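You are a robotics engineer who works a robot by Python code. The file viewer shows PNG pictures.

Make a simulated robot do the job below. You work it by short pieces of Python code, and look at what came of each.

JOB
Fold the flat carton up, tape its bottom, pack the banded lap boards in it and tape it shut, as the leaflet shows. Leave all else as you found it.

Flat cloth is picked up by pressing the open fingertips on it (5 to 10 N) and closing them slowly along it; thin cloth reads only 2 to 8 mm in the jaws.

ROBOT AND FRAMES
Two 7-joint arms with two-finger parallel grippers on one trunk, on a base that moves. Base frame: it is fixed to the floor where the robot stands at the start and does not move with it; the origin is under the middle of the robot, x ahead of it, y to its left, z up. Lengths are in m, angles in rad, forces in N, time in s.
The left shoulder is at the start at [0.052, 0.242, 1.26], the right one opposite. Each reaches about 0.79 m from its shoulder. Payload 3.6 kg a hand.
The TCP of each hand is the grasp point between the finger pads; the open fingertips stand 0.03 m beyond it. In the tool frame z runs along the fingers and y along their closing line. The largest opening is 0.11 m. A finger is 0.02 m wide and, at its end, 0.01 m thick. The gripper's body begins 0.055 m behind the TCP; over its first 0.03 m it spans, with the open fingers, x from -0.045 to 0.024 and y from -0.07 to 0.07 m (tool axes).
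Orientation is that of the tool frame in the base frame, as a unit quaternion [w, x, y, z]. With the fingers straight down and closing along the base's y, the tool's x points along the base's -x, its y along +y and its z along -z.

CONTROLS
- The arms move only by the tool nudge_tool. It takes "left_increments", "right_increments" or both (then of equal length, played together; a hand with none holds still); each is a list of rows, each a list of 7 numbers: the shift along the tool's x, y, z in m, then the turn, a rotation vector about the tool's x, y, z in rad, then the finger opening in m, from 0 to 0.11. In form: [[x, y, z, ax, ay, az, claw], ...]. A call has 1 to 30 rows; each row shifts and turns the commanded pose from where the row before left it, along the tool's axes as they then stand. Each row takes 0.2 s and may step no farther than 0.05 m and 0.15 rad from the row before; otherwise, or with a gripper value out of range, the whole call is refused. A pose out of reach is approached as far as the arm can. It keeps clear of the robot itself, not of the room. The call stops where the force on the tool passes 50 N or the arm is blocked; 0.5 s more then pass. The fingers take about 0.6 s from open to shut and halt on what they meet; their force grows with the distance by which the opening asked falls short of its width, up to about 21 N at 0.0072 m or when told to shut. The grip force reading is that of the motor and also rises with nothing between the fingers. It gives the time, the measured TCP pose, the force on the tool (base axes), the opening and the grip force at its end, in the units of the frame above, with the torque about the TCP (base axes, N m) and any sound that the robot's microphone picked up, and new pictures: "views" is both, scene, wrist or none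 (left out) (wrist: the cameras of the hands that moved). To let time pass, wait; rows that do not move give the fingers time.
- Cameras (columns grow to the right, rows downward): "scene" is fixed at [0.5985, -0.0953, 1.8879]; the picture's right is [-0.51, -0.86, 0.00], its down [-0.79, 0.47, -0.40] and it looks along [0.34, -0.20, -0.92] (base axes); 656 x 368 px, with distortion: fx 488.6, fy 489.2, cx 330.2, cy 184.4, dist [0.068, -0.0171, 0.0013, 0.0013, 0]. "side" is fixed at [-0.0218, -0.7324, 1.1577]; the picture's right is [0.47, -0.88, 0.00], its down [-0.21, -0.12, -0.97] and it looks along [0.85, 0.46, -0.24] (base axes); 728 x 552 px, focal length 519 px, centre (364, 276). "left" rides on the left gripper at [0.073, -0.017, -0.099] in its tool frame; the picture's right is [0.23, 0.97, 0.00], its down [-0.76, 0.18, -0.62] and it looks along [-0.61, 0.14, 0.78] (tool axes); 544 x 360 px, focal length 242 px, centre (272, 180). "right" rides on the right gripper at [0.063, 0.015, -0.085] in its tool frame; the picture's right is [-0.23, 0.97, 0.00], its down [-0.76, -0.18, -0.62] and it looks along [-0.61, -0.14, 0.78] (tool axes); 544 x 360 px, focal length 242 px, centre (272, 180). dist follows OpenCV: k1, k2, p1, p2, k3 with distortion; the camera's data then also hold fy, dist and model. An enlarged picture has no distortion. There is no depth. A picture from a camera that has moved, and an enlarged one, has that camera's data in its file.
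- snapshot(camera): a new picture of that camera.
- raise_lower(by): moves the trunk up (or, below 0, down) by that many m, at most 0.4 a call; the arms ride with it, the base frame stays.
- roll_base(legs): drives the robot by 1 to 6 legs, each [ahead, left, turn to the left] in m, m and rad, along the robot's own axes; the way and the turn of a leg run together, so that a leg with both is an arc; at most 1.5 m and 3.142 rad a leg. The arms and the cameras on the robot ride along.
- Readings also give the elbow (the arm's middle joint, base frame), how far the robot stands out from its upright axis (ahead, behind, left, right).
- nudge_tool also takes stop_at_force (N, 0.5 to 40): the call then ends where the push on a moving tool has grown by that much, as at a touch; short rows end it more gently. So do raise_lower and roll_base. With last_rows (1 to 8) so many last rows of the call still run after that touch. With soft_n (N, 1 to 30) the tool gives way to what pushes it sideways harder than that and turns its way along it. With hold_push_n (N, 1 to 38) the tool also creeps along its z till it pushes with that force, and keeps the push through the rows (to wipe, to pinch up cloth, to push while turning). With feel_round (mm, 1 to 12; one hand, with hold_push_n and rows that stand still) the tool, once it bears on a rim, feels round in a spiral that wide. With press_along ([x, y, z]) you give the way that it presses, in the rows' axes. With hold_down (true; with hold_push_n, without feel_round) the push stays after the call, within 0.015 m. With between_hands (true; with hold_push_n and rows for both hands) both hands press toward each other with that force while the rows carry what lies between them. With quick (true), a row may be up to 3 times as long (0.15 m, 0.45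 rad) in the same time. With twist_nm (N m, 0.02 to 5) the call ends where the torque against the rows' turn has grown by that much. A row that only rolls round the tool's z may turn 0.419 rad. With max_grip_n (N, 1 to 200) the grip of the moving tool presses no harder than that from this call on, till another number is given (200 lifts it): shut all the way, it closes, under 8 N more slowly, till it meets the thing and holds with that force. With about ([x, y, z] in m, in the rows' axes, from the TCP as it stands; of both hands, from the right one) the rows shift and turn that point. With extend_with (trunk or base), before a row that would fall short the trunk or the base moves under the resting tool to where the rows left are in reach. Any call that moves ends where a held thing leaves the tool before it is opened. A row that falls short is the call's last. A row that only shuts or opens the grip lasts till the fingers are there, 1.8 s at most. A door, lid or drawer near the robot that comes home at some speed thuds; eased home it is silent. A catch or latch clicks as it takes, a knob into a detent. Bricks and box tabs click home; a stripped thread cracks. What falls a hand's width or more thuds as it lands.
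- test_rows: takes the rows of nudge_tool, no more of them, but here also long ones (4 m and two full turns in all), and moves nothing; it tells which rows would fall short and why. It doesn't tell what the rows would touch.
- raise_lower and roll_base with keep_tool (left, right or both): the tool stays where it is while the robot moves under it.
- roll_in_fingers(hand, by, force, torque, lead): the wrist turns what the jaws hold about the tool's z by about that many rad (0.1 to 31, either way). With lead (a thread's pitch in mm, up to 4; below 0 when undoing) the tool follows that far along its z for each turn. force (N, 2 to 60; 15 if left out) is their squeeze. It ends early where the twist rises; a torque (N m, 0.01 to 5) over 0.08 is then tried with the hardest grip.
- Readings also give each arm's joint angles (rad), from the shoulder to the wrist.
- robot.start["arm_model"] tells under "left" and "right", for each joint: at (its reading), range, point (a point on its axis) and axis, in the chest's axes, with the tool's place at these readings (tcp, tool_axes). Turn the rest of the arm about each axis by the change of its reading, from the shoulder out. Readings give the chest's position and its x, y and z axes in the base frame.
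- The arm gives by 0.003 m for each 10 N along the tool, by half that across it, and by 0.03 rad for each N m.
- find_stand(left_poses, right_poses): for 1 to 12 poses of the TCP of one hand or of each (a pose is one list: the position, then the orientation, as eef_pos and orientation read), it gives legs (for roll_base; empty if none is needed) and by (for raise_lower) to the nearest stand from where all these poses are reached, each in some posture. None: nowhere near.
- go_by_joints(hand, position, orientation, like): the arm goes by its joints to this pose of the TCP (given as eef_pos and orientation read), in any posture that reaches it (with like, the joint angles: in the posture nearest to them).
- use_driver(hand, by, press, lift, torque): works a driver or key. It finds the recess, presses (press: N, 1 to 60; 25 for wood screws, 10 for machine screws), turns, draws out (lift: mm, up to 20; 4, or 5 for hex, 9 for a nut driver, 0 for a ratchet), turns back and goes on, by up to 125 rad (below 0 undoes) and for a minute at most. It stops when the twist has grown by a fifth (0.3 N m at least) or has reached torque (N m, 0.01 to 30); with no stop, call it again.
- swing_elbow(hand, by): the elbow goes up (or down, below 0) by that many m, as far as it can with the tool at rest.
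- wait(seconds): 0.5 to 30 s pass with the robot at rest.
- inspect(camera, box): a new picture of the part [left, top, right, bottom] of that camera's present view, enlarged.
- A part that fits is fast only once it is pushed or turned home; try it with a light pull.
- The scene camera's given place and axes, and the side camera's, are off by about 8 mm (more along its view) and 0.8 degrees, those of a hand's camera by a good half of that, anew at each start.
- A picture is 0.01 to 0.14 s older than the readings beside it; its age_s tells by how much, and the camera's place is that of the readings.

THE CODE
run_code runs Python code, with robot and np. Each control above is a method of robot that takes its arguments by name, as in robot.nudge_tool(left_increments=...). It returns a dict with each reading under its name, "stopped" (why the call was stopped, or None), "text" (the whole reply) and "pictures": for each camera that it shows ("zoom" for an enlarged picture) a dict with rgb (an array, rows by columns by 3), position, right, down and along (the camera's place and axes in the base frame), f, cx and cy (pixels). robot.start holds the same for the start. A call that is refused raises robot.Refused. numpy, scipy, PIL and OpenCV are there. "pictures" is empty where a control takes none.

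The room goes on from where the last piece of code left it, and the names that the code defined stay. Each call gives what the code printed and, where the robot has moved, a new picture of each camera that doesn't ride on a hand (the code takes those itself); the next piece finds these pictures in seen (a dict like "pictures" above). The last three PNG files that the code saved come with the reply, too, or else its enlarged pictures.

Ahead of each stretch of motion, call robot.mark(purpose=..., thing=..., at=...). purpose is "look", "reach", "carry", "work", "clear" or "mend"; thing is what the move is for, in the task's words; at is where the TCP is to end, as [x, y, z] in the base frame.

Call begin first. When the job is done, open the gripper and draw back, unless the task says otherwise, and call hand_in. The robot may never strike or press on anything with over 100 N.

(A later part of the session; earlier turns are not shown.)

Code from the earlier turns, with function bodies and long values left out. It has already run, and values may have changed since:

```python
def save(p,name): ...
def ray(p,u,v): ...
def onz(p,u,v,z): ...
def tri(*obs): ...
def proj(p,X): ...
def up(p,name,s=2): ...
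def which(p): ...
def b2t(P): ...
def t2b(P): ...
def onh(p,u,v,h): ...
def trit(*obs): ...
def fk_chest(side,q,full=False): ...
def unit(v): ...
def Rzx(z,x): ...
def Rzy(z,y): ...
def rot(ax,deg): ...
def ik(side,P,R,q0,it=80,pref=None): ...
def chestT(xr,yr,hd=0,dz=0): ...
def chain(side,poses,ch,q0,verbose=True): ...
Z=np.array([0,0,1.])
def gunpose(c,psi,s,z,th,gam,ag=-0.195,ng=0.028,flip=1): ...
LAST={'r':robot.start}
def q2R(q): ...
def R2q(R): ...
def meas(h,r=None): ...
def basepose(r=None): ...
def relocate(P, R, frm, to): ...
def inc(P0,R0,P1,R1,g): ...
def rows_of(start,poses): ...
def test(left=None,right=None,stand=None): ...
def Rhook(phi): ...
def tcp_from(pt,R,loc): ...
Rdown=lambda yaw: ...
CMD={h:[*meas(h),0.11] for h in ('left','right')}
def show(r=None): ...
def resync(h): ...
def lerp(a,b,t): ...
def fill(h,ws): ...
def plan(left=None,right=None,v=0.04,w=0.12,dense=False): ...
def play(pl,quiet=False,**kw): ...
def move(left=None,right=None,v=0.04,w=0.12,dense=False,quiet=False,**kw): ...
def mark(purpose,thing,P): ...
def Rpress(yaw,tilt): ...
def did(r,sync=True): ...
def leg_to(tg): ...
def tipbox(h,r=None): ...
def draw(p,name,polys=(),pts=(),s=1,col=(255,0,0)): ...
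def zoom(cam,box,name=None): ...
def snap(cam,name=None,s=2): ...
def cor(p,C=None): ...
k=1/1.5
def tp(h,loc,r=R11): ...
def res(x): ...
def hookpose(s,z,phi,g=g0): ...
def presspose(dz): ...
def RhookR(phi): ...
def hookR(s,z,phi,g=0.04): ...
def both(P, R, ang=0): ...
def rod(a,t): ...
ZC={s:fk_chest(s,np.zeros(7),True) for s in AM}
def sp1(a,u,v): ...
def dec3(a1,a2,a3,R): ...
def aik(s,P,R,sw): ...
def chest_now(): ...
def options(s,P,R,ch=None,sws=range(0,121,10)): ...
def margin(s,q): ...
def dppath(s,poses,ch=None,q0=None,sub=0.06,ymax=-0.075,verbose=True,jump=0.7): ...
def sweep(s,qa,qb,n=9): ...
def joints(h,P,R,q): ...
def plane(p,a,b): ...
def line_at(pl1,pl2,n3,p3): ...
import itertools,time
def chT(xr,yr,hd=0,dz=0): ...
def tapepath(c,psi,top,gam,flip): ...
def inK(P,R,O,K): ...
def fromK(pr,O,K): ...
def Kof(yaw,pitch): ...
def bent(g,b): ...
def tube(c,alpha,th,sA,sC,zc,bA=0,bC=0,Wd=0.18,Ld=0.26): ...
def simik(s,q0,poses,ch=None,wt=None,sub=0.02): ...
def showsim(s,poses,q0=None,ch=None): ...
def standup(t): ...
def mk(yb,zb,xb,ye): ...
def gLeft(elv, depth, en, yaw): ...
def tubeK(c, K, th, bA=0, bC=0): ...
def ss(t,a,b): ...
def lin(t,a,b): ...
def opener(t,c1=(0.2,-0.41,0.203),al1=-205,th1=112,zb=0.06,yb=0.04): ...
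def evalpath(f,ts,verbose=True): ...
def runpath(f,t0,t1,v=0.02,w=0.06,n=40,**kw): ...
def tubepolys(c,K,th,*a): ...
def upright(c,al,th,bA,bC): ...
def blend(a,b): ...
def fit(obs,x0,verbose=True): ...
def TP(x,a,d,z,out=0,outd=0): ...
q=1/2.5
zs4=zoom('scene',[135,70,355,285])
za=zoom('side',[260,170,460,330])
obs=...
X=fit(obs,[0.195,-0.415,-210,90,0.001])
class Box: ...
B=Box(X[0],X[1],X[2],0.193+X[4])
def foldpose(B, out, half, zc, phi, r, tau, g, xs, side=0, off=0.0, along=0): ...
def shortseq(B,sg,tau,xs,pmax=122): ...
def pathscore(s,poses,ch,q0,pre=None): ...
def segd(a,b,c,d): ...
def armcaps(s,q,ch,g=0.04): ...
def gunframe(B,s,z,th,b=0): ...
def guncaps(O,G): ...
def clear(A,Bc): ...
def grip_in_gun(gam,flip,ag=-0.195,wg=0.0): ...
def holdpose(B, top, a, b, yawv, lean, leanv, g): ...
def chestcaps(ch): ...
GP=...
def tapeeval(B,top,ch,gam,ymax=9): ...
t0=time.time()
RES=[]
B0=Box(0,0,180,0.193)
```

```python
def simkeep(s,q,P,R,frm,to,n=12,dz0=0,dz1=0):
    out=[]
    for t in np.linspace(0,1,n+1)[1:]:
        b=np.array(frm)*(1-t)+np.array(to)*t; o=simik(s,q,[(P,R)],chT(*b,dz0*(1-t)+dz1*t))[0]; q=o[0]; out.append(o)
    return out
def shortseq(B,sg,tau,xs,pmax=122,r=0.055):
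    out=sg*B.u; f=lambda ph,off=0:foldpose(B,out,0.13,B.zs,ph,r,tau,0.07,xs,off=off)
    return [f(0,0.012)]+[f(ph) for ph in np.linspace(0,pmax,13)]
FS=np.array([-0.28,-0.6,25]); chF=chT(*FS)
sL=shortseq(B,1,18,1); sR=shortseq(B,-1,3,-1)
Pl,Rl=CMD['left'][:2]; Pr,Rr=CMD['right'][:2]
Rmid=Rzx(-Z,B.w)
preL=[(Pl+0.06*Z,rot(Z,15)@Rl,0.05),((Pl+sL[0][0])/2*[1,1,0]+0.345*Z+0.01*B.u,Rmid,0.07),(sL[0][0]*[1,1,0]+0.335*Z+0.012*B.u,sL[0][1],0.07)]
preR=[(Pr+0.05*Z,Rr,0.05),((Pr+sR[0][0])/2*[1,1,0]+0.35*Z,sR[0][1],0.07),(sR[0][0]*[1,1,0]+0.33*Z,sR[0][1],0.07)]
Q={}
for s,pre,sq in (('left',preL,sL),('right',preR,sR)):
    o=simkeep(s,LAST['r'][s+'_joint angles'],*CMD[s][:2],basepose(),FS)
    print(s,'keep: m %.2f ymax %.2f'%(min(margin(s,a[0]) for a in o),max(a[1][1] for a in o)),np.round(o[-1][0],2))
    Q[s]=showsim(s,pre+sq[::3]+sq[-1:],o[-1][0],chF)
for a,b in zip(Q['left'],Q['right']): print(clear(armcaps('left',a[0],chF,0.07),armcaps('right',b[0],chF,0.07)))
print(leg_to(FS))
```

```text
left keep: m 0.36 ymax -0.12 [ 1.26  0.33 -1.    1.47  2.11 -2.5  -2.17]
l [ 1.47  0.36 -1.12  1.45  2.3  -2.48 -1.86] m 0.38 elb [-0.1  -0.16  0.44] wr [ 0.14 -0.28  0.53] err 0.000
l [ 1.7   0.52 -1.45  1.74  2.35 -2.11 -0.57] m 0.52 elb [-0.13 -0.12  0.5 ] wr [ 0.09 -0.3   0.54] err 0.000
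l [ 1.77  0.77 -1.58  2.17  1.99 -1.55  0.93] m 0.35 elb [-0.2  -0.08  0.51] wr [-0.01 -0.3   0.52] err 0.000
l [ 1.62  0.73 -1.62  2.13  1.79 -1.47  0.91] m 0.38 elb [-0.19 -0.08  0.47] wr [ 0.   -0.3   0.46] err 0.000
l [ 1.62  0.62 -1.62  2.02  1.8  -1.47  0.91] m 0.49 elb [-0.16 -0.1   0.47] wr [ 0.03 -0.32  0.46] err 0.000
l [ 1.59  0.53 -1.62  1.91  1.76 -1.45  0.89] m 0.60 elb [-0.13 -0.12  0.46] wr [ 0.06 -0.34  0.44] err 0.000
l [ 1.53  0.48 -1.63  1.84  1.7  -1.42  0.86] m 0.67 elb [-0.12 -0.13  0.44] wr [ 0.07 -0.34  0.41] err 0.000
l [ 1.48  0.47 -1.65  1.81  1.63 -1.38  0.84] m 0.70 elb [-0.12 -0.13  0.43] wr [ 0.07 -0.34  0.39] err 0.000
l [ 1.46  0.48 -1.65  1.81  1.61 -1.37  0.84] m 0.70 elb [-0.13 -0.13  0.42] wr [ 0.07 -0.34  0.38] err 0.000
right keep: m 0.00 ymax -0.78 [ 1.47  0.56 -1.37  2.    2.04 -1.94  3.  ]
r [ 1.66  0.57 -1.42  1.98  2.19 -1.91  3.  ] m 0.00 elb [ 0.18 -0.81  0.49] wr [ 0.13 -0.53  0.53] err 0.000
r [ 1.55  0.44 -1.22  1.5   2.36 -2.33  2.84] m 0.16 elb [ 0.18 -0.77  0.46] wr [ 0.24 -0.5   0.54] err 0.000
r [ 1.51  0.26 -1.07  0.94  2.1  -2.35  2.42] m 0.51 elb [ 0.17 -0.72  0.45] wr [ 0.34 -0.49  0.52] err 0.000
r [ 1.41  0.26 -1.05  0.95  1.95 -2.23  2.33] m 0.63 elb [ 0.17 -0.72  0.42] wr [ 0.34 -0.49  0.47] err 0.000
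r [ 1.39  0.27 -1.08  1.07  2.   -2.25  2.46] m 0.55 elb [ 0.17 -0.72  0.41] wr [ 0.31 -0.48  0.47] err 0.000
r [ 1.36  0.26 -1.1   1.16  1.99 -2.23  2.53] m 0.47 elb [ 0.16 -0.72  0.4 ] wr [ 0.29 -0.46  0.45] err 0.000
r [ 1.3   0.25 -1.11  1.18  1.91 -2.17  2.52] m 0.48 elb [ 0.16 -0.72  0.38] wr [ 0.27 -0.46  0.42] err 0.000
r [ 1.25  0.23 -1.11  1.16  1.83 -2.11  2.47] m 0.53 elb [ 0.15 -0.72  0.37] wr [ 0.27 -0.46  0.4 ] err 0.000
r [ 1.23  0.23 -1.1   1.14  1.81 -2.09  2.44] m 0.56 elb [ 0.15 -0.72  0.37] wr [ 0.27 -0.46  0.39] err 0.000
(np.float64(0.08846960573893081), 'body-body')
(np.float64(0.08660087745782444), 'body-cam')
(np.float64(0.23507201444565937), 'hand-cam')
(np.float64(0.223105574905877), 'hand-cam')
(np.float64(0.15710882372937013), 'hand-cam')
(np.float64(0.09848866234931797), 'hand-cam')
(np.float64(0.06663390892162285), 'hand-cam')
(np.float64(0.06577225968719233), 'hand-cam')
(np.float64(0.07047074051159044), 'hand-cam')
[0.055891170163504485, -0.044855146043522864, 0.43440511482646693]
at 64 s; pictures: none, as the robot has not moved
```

```python
FS=np.array([-0.275,-0.62,22]); chF=chT(*FS)
sL=shortseq(B,1,12,1); sR=shortseq(B,-1,3,-1)
p1L=[(Pl+0.055*Z,rot(Z,10)@Rl,0.05),(np.array([0.14,-0.33,0.345]),Rmid,0.07)]
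p1R=[(Pr+0.045*Z,Rr,0.05),(np.array([0.215,-0.52,0.345]),rot(Z,10)@sR[0][1],0.07)]
p2L=[(sL[0][0]*[1,1,0]+0.335*Z+0.01*B.u,sL[0][1],0.07)]; p2R=[(sR[0][0]*[1,1,0]+0.332*Z,sR[0][1],0.07)]
for s,p1,p2,sq in (('left',p1L,p2L,sL),('right',p1R,p2R,sR)):
    o=showsim(s,p1)
    o=simkeep(s,o[-1][0],*p1[-1][:2],basepose(),FS)
    print(s,'keep: m %.2f ymax %.2f'%(min(margin(s,a[0]) for a in o),max(a[1][1] for a in o)),np.round(o[-1][0],2))
    Q[s]=showsim(s,p2+sq[::6]+sq[-1:],o[-1][0],chF)
for a,b in zip(Q['left'],Q['right']): print(clear(armcaps('left',a[0],chF,0.07),armcaps('right',b[0],chF,0.07)))
test(left=p1L,right=p1R)
```

```text
l [ 1.37  0.85 -1.02  1.69  2.37 -2.47 -1.78] m 0.40 elb [-0.07 -0.11  0.43] wr [ 0.14 -0.28  0.52] err 0.000
l [ 1.64  0.81 -1.38  1.71  2.35 -2.18 -0.41] m 0.51 elb [-0.06 -0.13  0.48] wr [ 0.14 -0.33  0.54] err 0.000
left keep: m 0.51 ymax -0.12 [ 1.63  0.46 -1.36  1.59  2.33 -2.21 -0.56]
l [ 1.76  0.83 -1.55  2.15  2.11 -1.71  0.96] m 0.36 elb [-0.18 -0.1   0.5 ] wr [ 0.01 -0.31  0.52] err 0.000
l [ 1.61  0.8  -1.58  2.12  1.91 -1.63  0.93] m 0.39 elb [-0.17 -0.1   0.47] wr [ 0.02 -0.32  0.46] err 0.000
l [ 1.58  0.6  -1.58  1.91  1.88 -1.61  0.91] m 0.60 elb [-0.12 -0.13  0.46] wr [ 0.08 -0.35  0.45] err 0.000
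l [ 1.46  0.54 -1.6   1.81  1.74 -1.53  0.85] m 0.70 elb [-0.11 -0.15  0.43] wr [ 0.09 -0.35  0.39] err 0.000
l [ 1.44  0.54 -1.61  1.81  1.72 -1.52  0.85] m 0.70 elb [-0.11 -0.15  0.42] wr [ 0.09 -0.35  0.39] err 0.000
r [ 1.43 -0.05 -1.1   1.29  2.05 -2.28  2.59] m 0.35 elb [ 0.01 -0.77  0.42] wr [ 0.13 -0.53  0.52] err 0.000
r [ 1.62 -0.33 -0.98  0.46  1.88 -2.29  1.89] m 0.07 elb [-0.01 -0.69  0.49] wr [ 0.22 -0.52  0.53] err 0.000
right keep: m 0.19 ymax -0.71 [ 1.49  0.36 -1.15  1.53  2.39 -2.45  2.79]
r [ 1.52  0.06 -0.93  0.73  1.94 -2.38  2.34] m 0.46 elb [ 0.15 -0.7   0.45] wr [ 0.34 -0.49  0.52] err 0.000
r [ 1.42  0.07 -0.94  0.75  1.79 -2.24  2.24] m 0.47 elb [ 0.15 -0.71  0.42] wr [ 0.34 -0.49  0.47] err 0.000
r [ 1.34  0.07 -0.99  0.99  1.87 -2.28  2.48] m 0.47 elb [ 0.14 -0.71  0.4 ] wr [ 0.29 -0.46  0.45] err 0.000
r [ 1.23  0.05 -1.    0.99  1.71 -2.15  2.4 ] m 0.45 elb [ 0.13 -0.71  0.37] wr [ 0.27 -0.46  0.4 ] err 0.000
r [ 1.22  0.05 -1.    0.97  1.69 -2.13  2.38] m 0.45 elb [ 0.13 -0.71  0.36] wr [ 0.27 -0.46  0.39] err 0.000
(np.float64(0.22123319173694228), 'hand-cam')
(np.float64(0.2112341750851769), 'hand-cam')
(np.float64(0.08691993156156974), 'hand-cam')
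(np.float64(0.05402127030109715), 'hand-cam')
(np.float64(0.05877328400819445), 'hand-cam')
every row is in reach
at 64 s; pictures: scene, side
```

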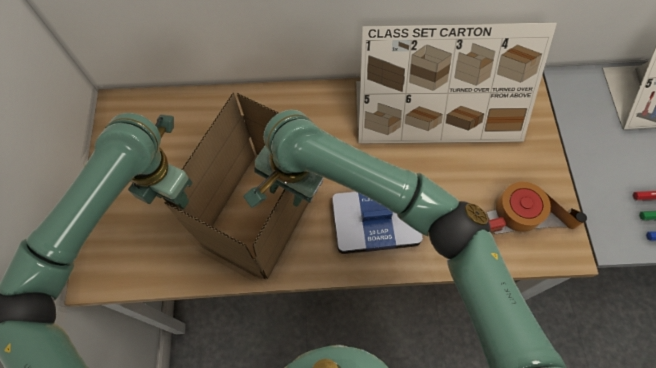

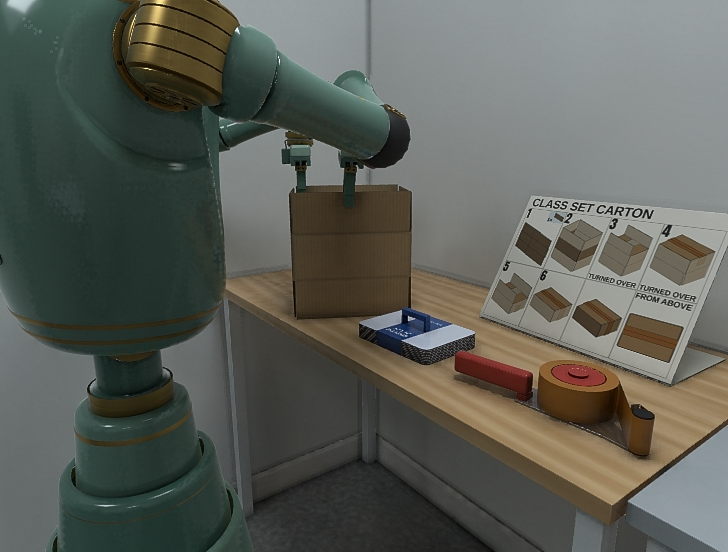

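```python
FS=np.array([-0.272,-0.612,23]); chF=chT(*FS)
p1R[1]=(np.array([0.205,-0.53,0.345]),rot(Z,14)@sR[0][1],0.07)
mark('clear','carton',p1L[-1][0])
move(left=p1L,right=p1R,v=0.03,w=0.14)
mark('reach','bottom short flaps',p1L[-1][0])
r=robot.roll_base(legs=[leg_to(FS)],keep_tool='both'); did(r)
```

```text
t 68.2 stopped None
L P [ 0.1404 -0.3291  0.345 ] dcmd [-0.4 -0.9 -0. ] [-0.1 -0.4  0. ] F [0.1 0.5 0.5] T [ 0.04 -0.   -0.02] gap 0.07 0.0
   q [ 1.64  0.81 -1.38  1.71  2.35 -2.18 -0.41] elb [-0.06 -0.12  0.48]
R P [ 0.205  -0.531   0.3453] dcmd [-0.   1.  -0.3] [ 0.2 -0.4  0.4] F [ 0.6 -0.3  0.1] T [-0.03  0.01 -0.02] gap 0.0698 0.0
   q [ 1.56 -0.23 -1.    0.69  2.   -2.41  2.02] elb [ 0.   -0.72  0.47]
base [-0.3438 -0.5686  0.1104] out [0.615, 0.323, 0.519, 0.306] chest [-0.313 -0.573  0.484] ["left joints allow a turn about the tool's z of: [2.967, -4.014]", "right joints allow a turn about the tool's z of: [1.047, -5.061]"]
t 72.0 stopped None
L P [ 0.1406 -0.3291  0.3457] dcmd [0. 0. 0.] [0. 0. 0.] F [ 0.4  0.8 -0.4] T [0.   0.   0.01] gap 0.07 0.1
   q [ 1.64  0.44 -1.37  1.58  2.33 -2.2  -0.57] elb [-0.09 -0.16  0.48]
R P [ 0.206  -0.5313  0.3431] dcmd [0. 0. 0.] [0. 0. 0.] F [0.  0.  0.9] T [0.01 0.04 0.02] gap 0.0698 0.1
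   q [ 1.51  0.44 -1.2   1.64  2.42 -2.39  2.74] elb [ 0.18 -0.81  0.45]
base [-0.2772 -0.6169 22.9714] out [0.564, 0.303, 0.418, 0.424] chest [-0.242 -0.605  0.482] []
at 72 s; pictures: scene, side
```

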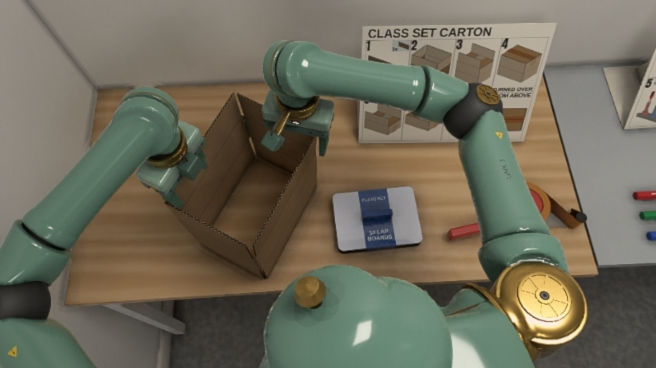

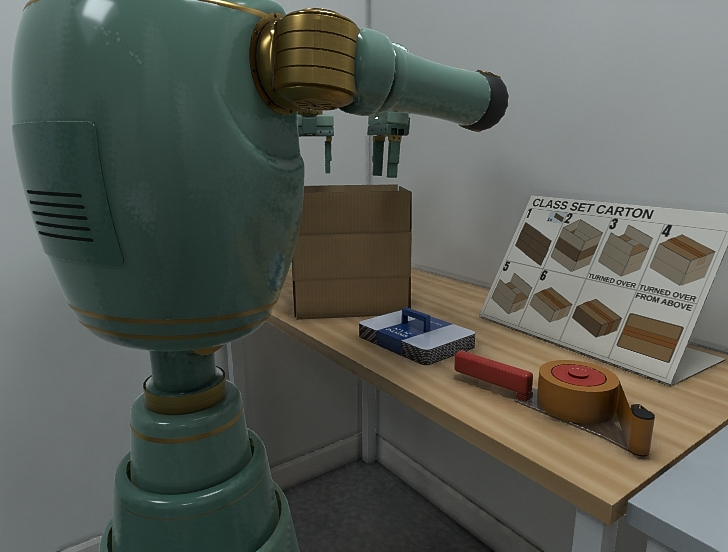

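```python
t_=test(left=p2L+sL,right=p2R+sR)
if t_=='every row is in reach':
    mark('reach','bottom short flaps',sL[0][0])
    move(left=p2L+sL[:1],right=p2R+sR[:1],v=0.03,w=0.14,quiet=True)
    mark('work','bottom short flaps',sL[-1][0])
    move(left=sL[1:9],right=sR[1:9],v=0.011,dense=True)
    zs4=zoom('scene',[135,70,355,285]);up(zs4,'a.png',2)
    za=zoom('side',[270,130,450,330],'b.png')
```

```text
every row is in reach
t 77.9 stopped None
L P [ 0.1208 -0.3713  0.2424] dcmd [ 0.1 -0.2 -0.3] [-0.3 -0.1  0.3] F [-2.   2.2  2.4] T [-0.01  0.05 -0.07] gap 0.0699 0.1
   q [ 1.57  0.53 -1.62  1.84  1.84 -1.56  0.88] elb [-0.11 -0.14  0.45]
R P [ 0.267  -0.4552  0.2462] dcmd [-0.5  2.1 -2.1] [0.1 0.4 0. ] F [ 3.5 -2.5  3.2] T [-0.   -0.07 -0.03] gap 0.0698 0.0
   q [ 1.4   0.16 -1.23  1.07  1.96 -2.09  2.47] elb [ 0.16 -0.72  0.41]
base [-0.2772 -0.6168 22.8568] out [0.623, 0.303, 0.433, 0.339] chest [-0.243 -0.605  0.482] ["left joints allow a turn about the tool's z of: [4.014, -2.618]", "right joints allow a turn about the tool's z of: [0.524, -5.585]"]
at 78 s; pictures: scene, side, a.png, b.png
```

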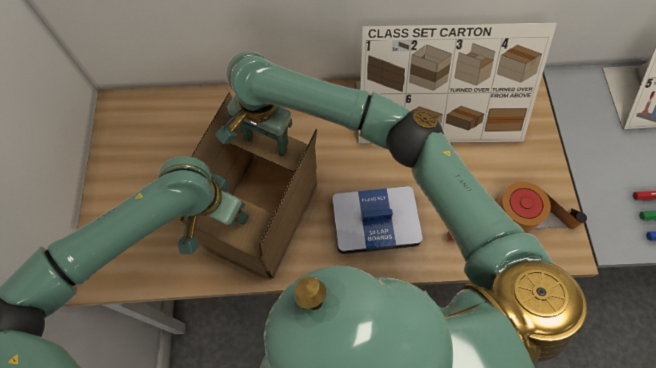

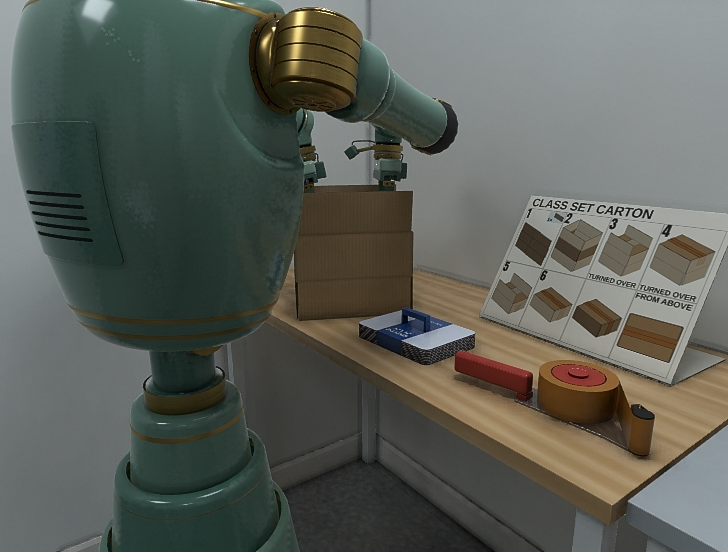

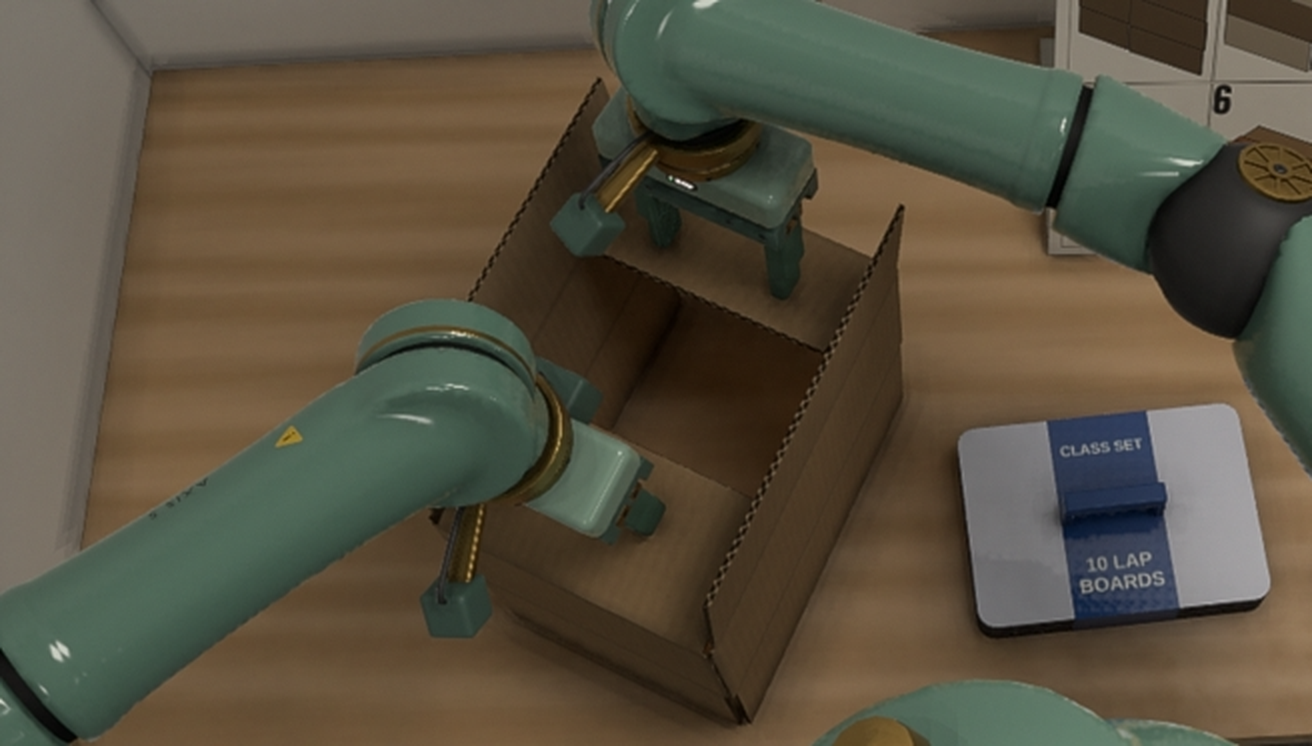

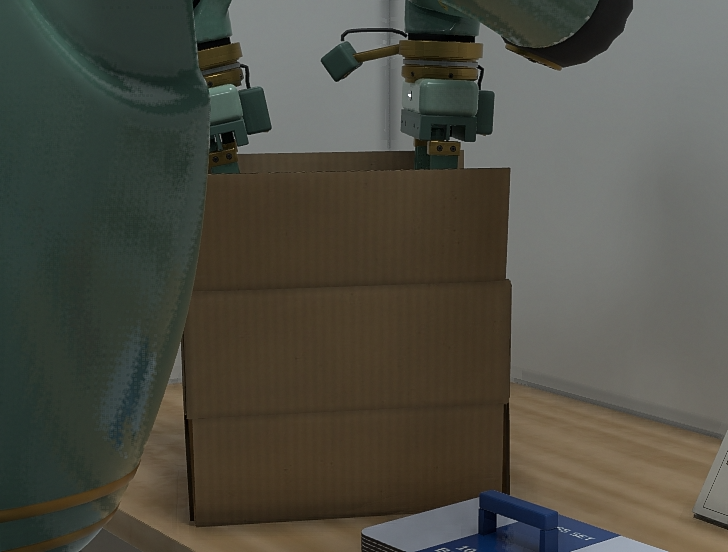

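```python
h=0.5
obs=[(zs4,599*h,78*h,lambda x:TP(x,-.127,-.0915,.282)),(zs4,902*h,205*h,lambda x:TP(x,-.127,.0915,.282,x[5])),(zs4,707*h,608*h,lambda x:TP(x,.127,.0915,.282,x[5])),(zs4,710*h,655*h,lambda x:TP(x,.13,.09,.193)),(zs4,747*h,722*h,lambda x:TP(x,.127,.092,0)),(zs4,903*h,400*h,lambda x:TP(x,-.127,.093,0)),(zs4,432*h,517*h,lambda x:TP(x,.127,-.0915,.282)),
 (za,510,168,lambda x:TP(x,-.127,.093,.282,x[5])),(za,511,280,lambda x:TP(x,-.13,.093,.193)),(za,197,527,lambda x:TP(x,.127,.093,0)),(za,464,150,lambda x:TP(x,-.127,-.09,.282))]
X=fit(obs,[0.195,-0.415,-207,90,0.001,0.003])
a=onh(zs4,608*h,257*h,0.22);b=onh(zs4,822*h,350*h,0.22);d=b-a;print('D flap edge heading',np.degrees(np.arctan2(d[1],d[0])),'theta',np.degrees(np.arctan2(d[1],d[0]))-X[2])
```

```text
fit [   0.1947   -0.4176 -205.655    86.7043    0.001     0.008 ] res mm [ 4.8  0.4  0.6  1.8  3.6  2.2 40.4  0.4  2.1  0.3  1. ]
D flap edge heading -118.62787075229322 theta 87.02708875762589
at 78 s; pictures: none, as the robot has not moved
```

```python
move(left=sL[9:],right=sR[9:],v=0.01,dense=True)
zs4=zoom('scene',[135,70,355,285]);up(zs4,'a.png',2)
mark('clear','bottom short flaps',sL[-1][0]+0.07*Z)
move(left=[sL[11],(sL[10][0]+0.035*Z,)],right=[sR[11],(sR[10][0]+0.035*Z,)],v=0.02)
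zs4=zoom('scene',[135,70,355,285]);up(zs4,'b.png',2)
rc=snap('right','c.png')
```

```text
t 79.4 stopped None
L P [ 0.1227 -0.3716  0.2019] dcmd [-0.8 -0.5 -2.3] [0.  0.1 0.1] F [-0.1 -0.   4.9] T [-0.11  0.1   0.  ] gap 0.0699 0.0
   q [ 1.48  0.52 -1.64  1.8   1.73 -1.5   0.85] elb [-0.11 -0.15  0.43]
R P [ 0.2629 -0.4506  0.2026] dcmd [ 2.7 -1.9 -3.4] [-0.1  0.1 -0.2] F [-1.5  1.2  4.2] T [ 0.09 -0.02  0.04] gap 0.0697 0.0
   q [ 1.32  0.14 -1.23  1.04  1.84 -1.99  2.39] elb [ 0.15 -0.72  0.38]
base [-0.2772 -0.6168 22.9714] out [0.621, 0.303, 0.431, 0.334] chest [-0.243 -0.604  0.482] ["left joints allow a turn about the tool's z of: [3.84, -2.094]", "right joints allow a turn about the tool's z of: [0.698, -5.411]"]
t 81.2 stopped None
L P [ 0.1249 -0.3736  0.2582] dcmd [-0.1 -0.   1. ] [-0.3  0.2  0. ] F [-0.5 -0.1  0.8] T [-0.03  0.01  0.04] gap 0.0699 0.0
   q [ 1.6   0.52 -1.61  1.84  1.88 -1.58  0.89] elb [-0.11 -0.14  0.46]
R P [ 0.2629 -0.4503  0.2599] dcmd [-0.7 -0.4 -1.6] [ 0.1  0.  -0.2] F [ 0.1 -0.6  0.5] T [ 0.02 -0.02 -0.03] gap 0.0697 0.1
   q [ 1.42  0.16 -1.24  1.09  2.   -2.11  2.51] elb [ 0.16 -0.72  0.42]
base [-0.2772 -0.6168 22.8568] out [0.62, 0.303, 0.43, 0.34] chest [-0.243 -0.605  0.482] ["left joints allow a turn about the tool's z of: [4.014, -2.618]", "right joints allow a turn about the tool's z of: [0.524, -5.76]"]
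at 81 s; pictures: scene, side, a.png, b.png, c.png
```

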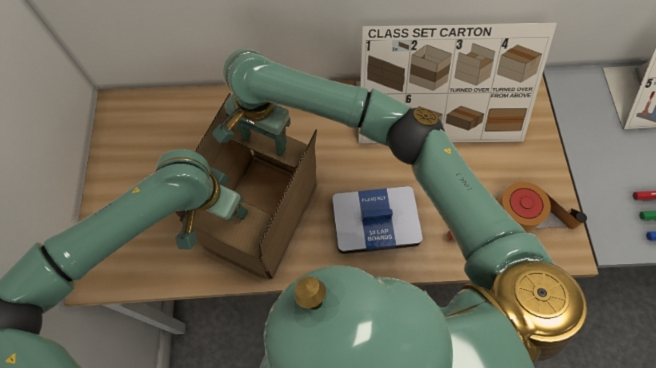

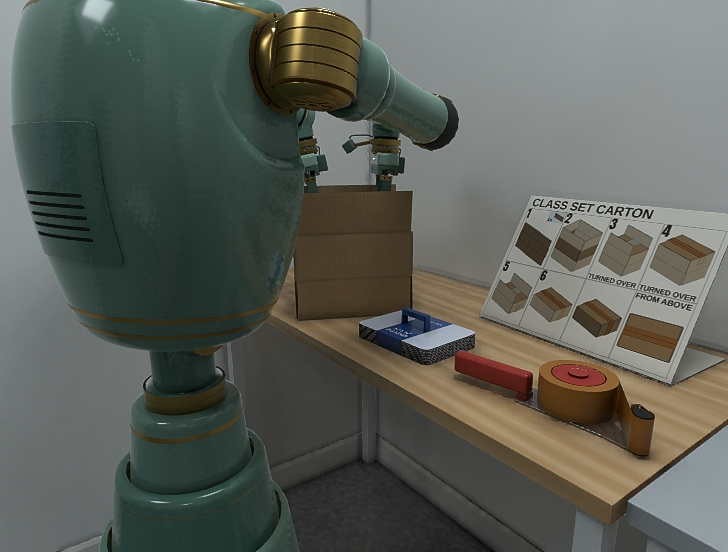

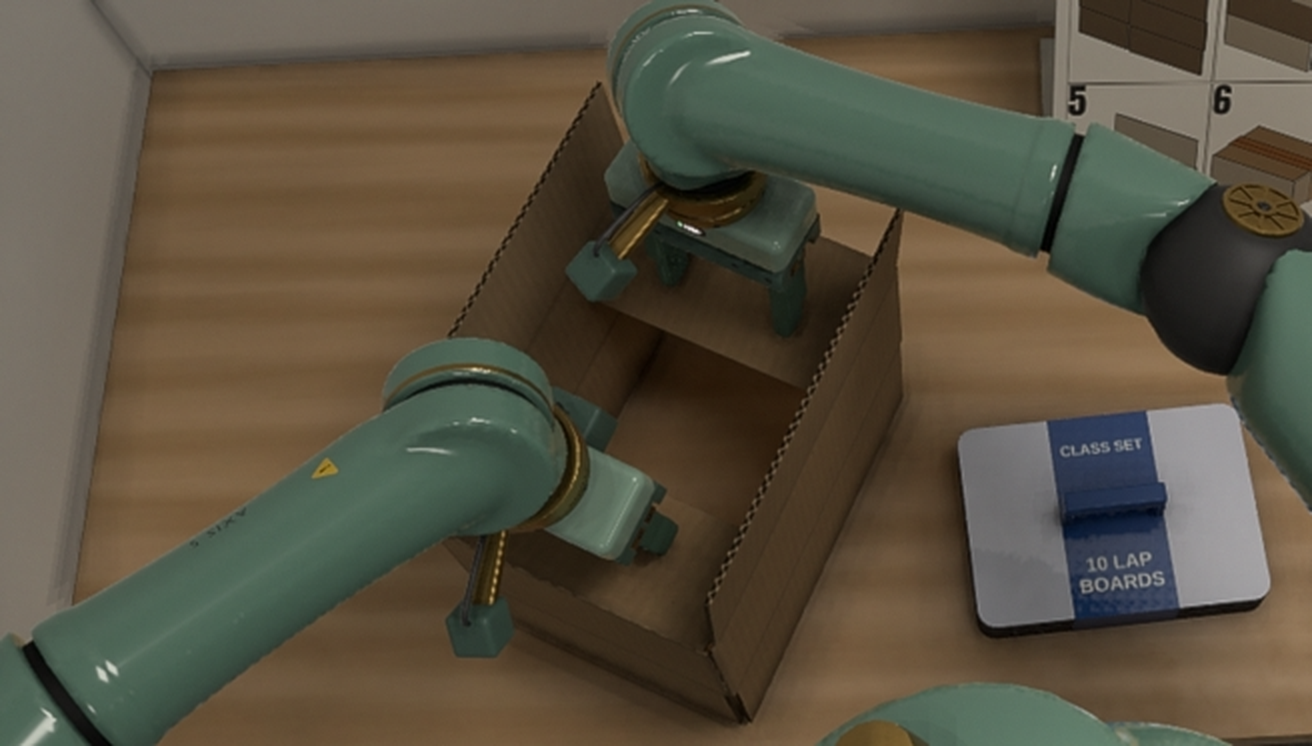

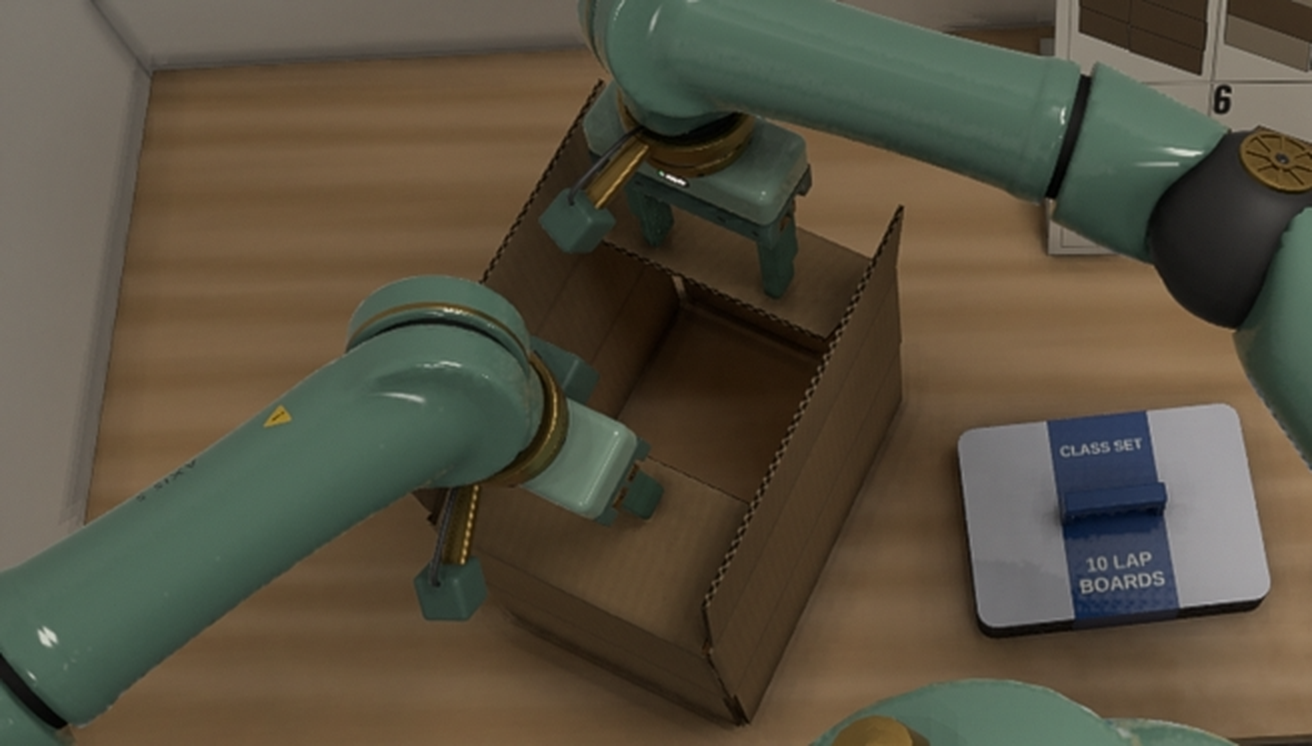

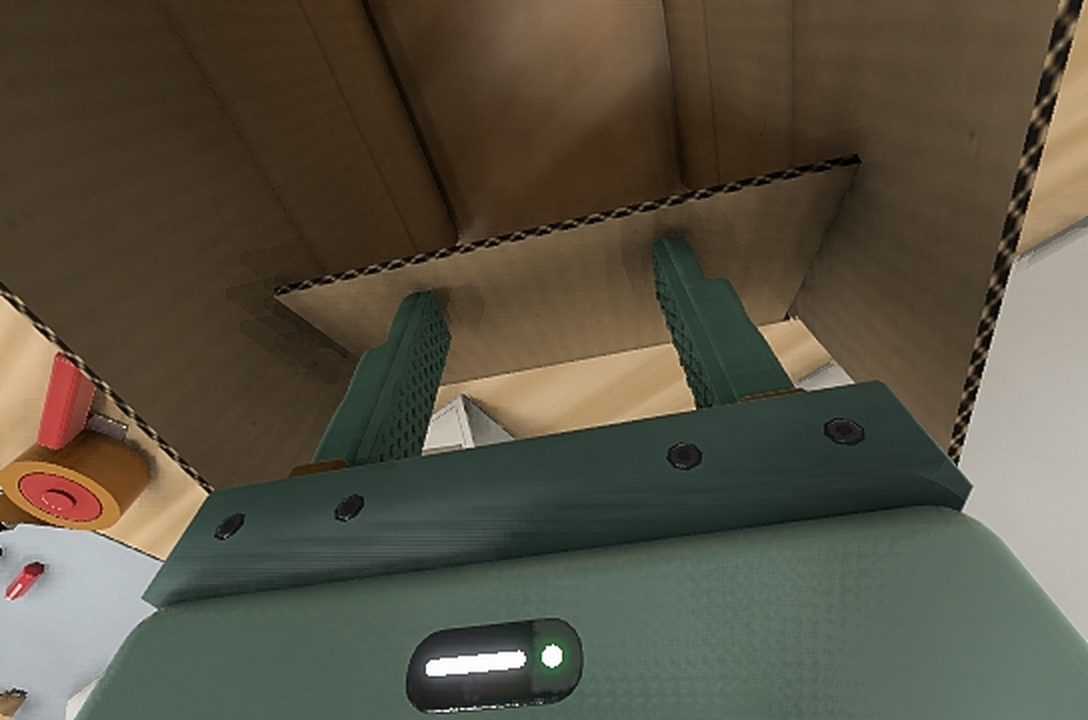

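```python
B=Box(X[0],X[1],X[2],0.194)
def inB(P): d=np.array(P)-B.c; return np.array([d@B.u,d@B.w,d[2]])
for e in (trit((rc,278*h,295*h),(zs4,827*h,339*h)),trit((rc,860*h,165*h),(zs4,603*h,241*h))):
    p=inB(e[0]); print(p,e[1],'angle',np.degrees(np.arctan2(p[0]+0.13,p[2]-B.zs)))
for s in ('left','right'): print(s,[np.round(inB(x),3) for x in tipbox(s)[0][:2]])
lc=snap('left','a.png')
zs5=zoom('scene',[180,165,300,270]);up(zs5,'b.png',2)
```

```text
[-0.0495 -0.0818  0.2328] [0.0001, 0.0001] angle 62.54105746947639
[ 0.0313 -0.0257  0.4569] [0.0031, 0.0031] angle 31.231051766920388
left [array([ 0.068, -0.026,  0.231]), array([ 0.088, -0.025,  0.227])]
right [array([-0.082, -0.035,  0.229]), array([-0.062, -0.034,  0.231])]
at 81 s; pictures: a.png, b.png
```

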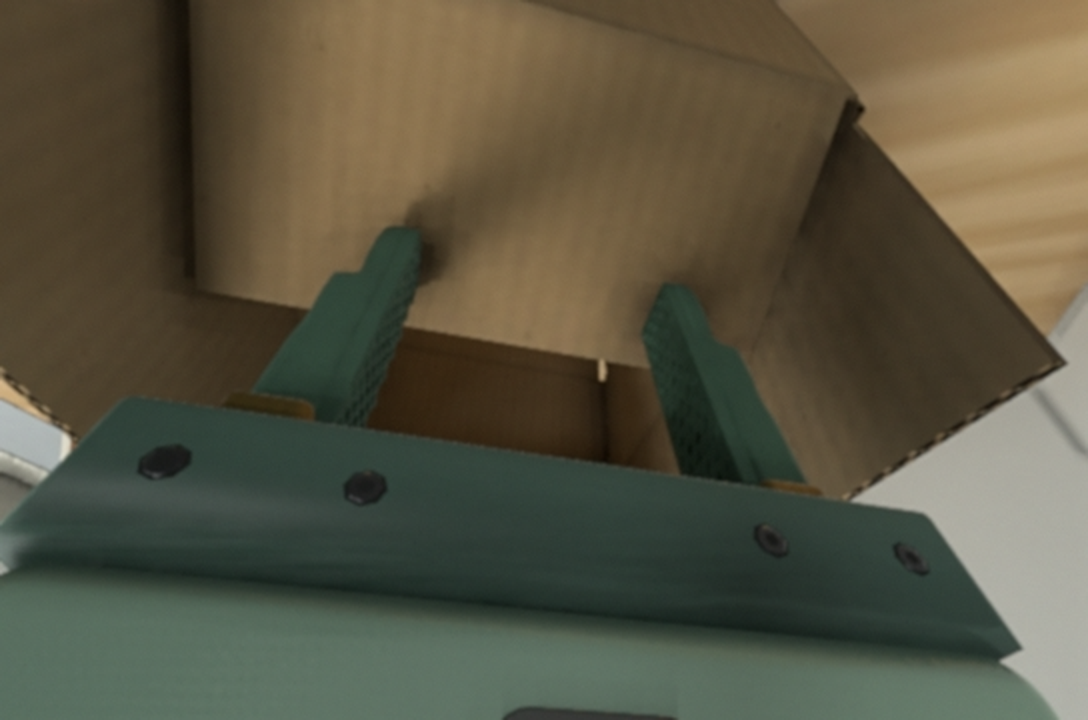

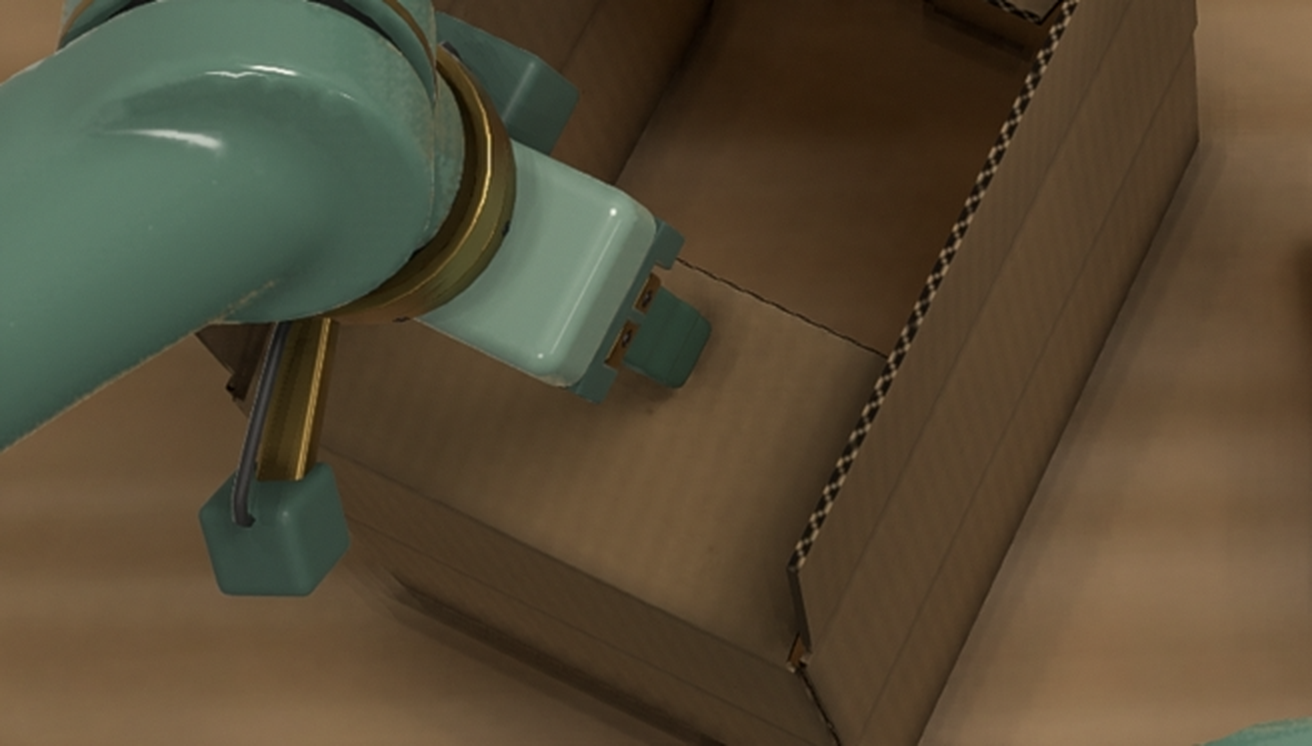

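```python
def shortarc(B,sg,xs,phs,tau0,r=0.058):
    return [foldpose(B,sg*B.u,0.13,B.zs,ph,r,tau0*(1-lin(ph,100,150))-3*lin(ph,100,150),0.07,xs) for ph in phs]
phs=np.linspace(65,161,13)
aL=shortarc(B,1,1,phs,12); aR=shortarc(B,-1,-1,phs,3)
t_=test(left=aL,right=aR)
if t_=='every row is in reach':
    mark('work','bottom short flaps',aL[-1][0])
    move(left=aL[:7],right=aR[:7],v=0.014,dense=True,quiet=True)
    move(left=aL[7:],right=aR[7:],v=0.005,dense=True,stop_at_force=9)
    zs4=zoom('scene',[135,70,355,285]);up(zs4,'a.png',2)
    rc=snap('right','b.png');lc=snap('left','c.png')
```

```text
every row is in reach
t 84.9 stopped None
L P [ 0.1088 -0.3753  0.1696] dcmd [-2.4  0.1  0.5] [-0.2  0.2  0.3] F [ 2.8 -1.3  1.4] T [-0.02 -0.05 -0.13] gap 0.0699 0.1
   q [ 1.5   0.37 -1.75  1.64  1.93 -1.68  0.96] elb [-0.08 -0.18  0.43]
R P [ 0.2817 -0.4596  0.1712] dcmd [ 1.4 -0.4 -1.1] [ 0.2 -0.3  0.1] F [-1.7  1.2  1.9] T [ 0.03  0.07 -0.06] gap 0.0699 0.0
   q [ 1.29  0.12 -1.27  0.97  1.7  -1.92  2.27] elb [ 0.15 -0.71  0.37]
base [-0.2772 -0.6168 22.8568] out [0.629, 0.303, 0.394, 0.326] chest [-0.242 -0.604  0.48 ] ["left joints allow a turn about the tool's z of: [4.189, -2.443]", "right joints allow a turn about the tool's z of: [0.698, -5.236]"]
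at 85 s; pictures: scene, side, a.png, b.png, c.png
```

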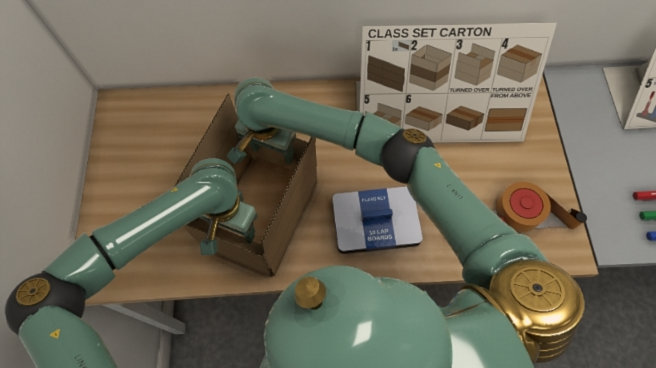

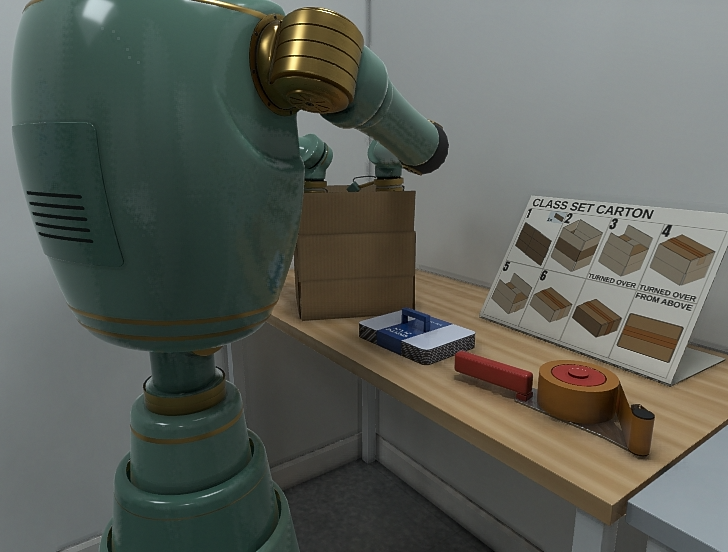

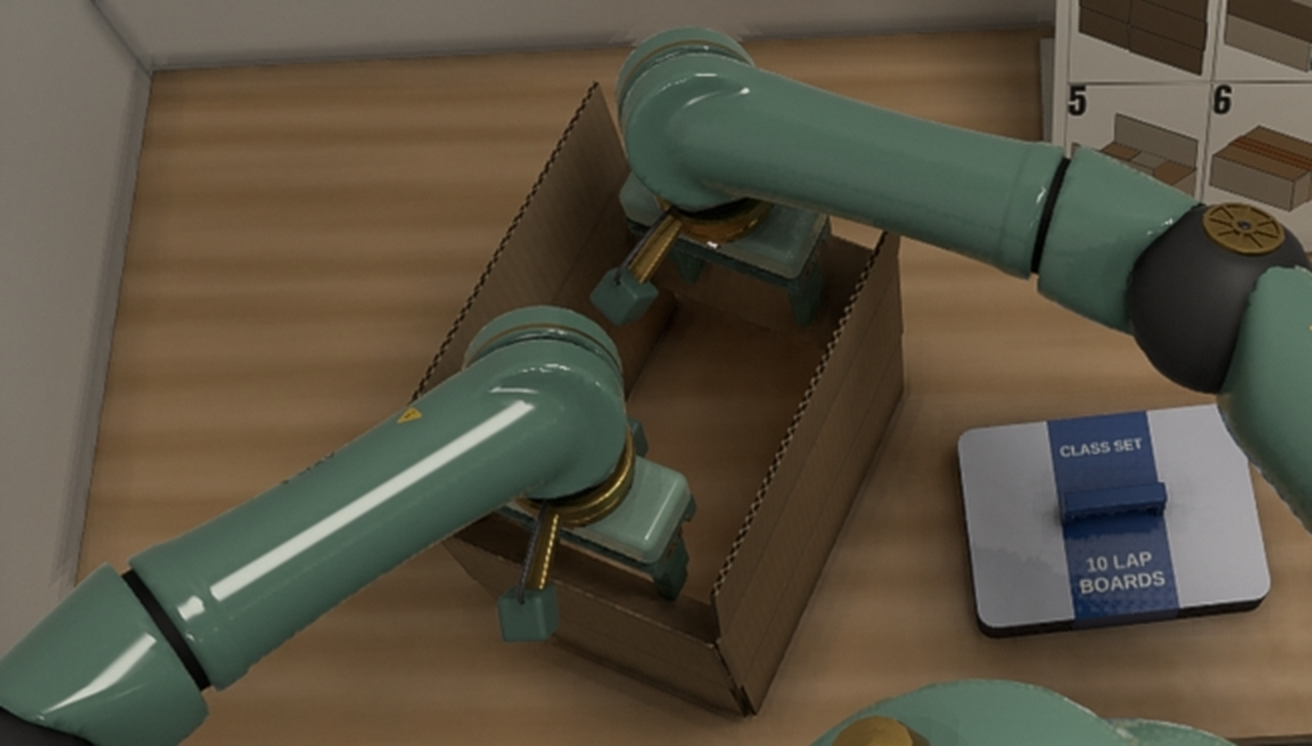

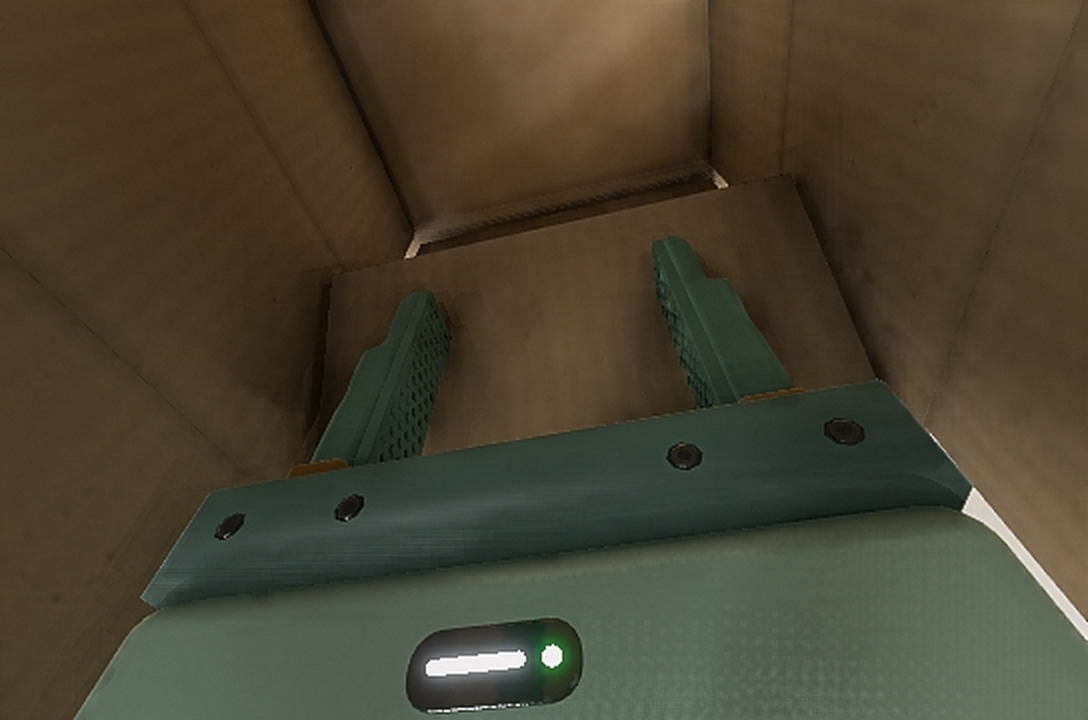

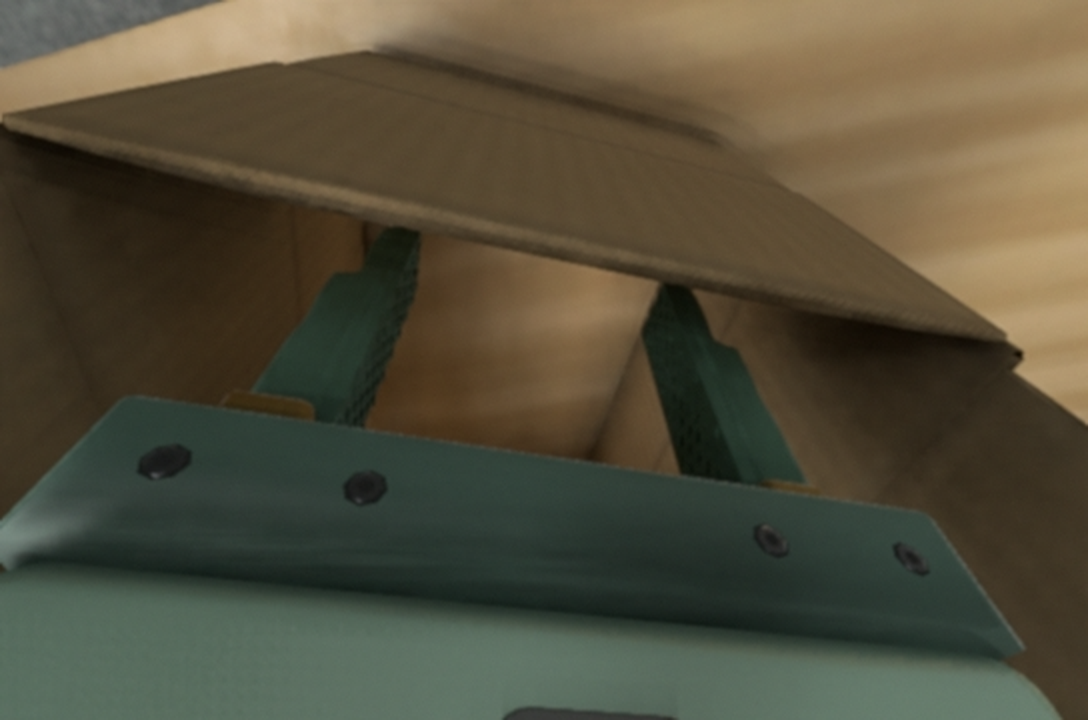

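```python
mark('clear','bottom short flaps',aL[0][0])
move(left=aL[-2::-1],right=aR[-2::-1],v=0.016,dense=True)
zs4=zoom('scene',[135,70,355,285]);up(zs4,'a.png',2)
rc=snap('right','b.png');lc=snap('left','c.png')
```

```text
t 86.6 stopped None
L P [ 0.1181 -0.3809  0.2485] dcmd [-0.7  0.5  1.1] [0.  0.  0.1] F [ 0.3 -0.1 -0.4] T [0.01 0.   0.  ] gap 0.0699 0.0
   q [ 1.59  0.52 -1.62  1.87  1.84 -1.58  1.  ] elb [-0.11 -0.14  0.46]
R P [ 0.2689 -0.4522  0.2514] dcmd [-0.3 -0.8  0.2] [ 0.3  0.2 -0.1] F [ 0.7  0.7 -0.3] T [0.02 0.01 0.04] gap 0.0699 0.1
   q [ 1.42  0.15 -1.23  1.06  1.98 -2.11  2.42] elb [ 0.15 -0.72  0.41]
base [-0.2772 -0.6168 22.8568] out [0.625, 0.303, 0.429, 0.337] chest [-0.242 -0.604  0.48 ] ["left joints allow a turn about the tool's z of: [4.189, -2.094]", "right joints allow a turn about the tool's z of: [0.698, -5.585]"]
at 87 s; pictures: scene, side, a.png, b.png, c.png
```

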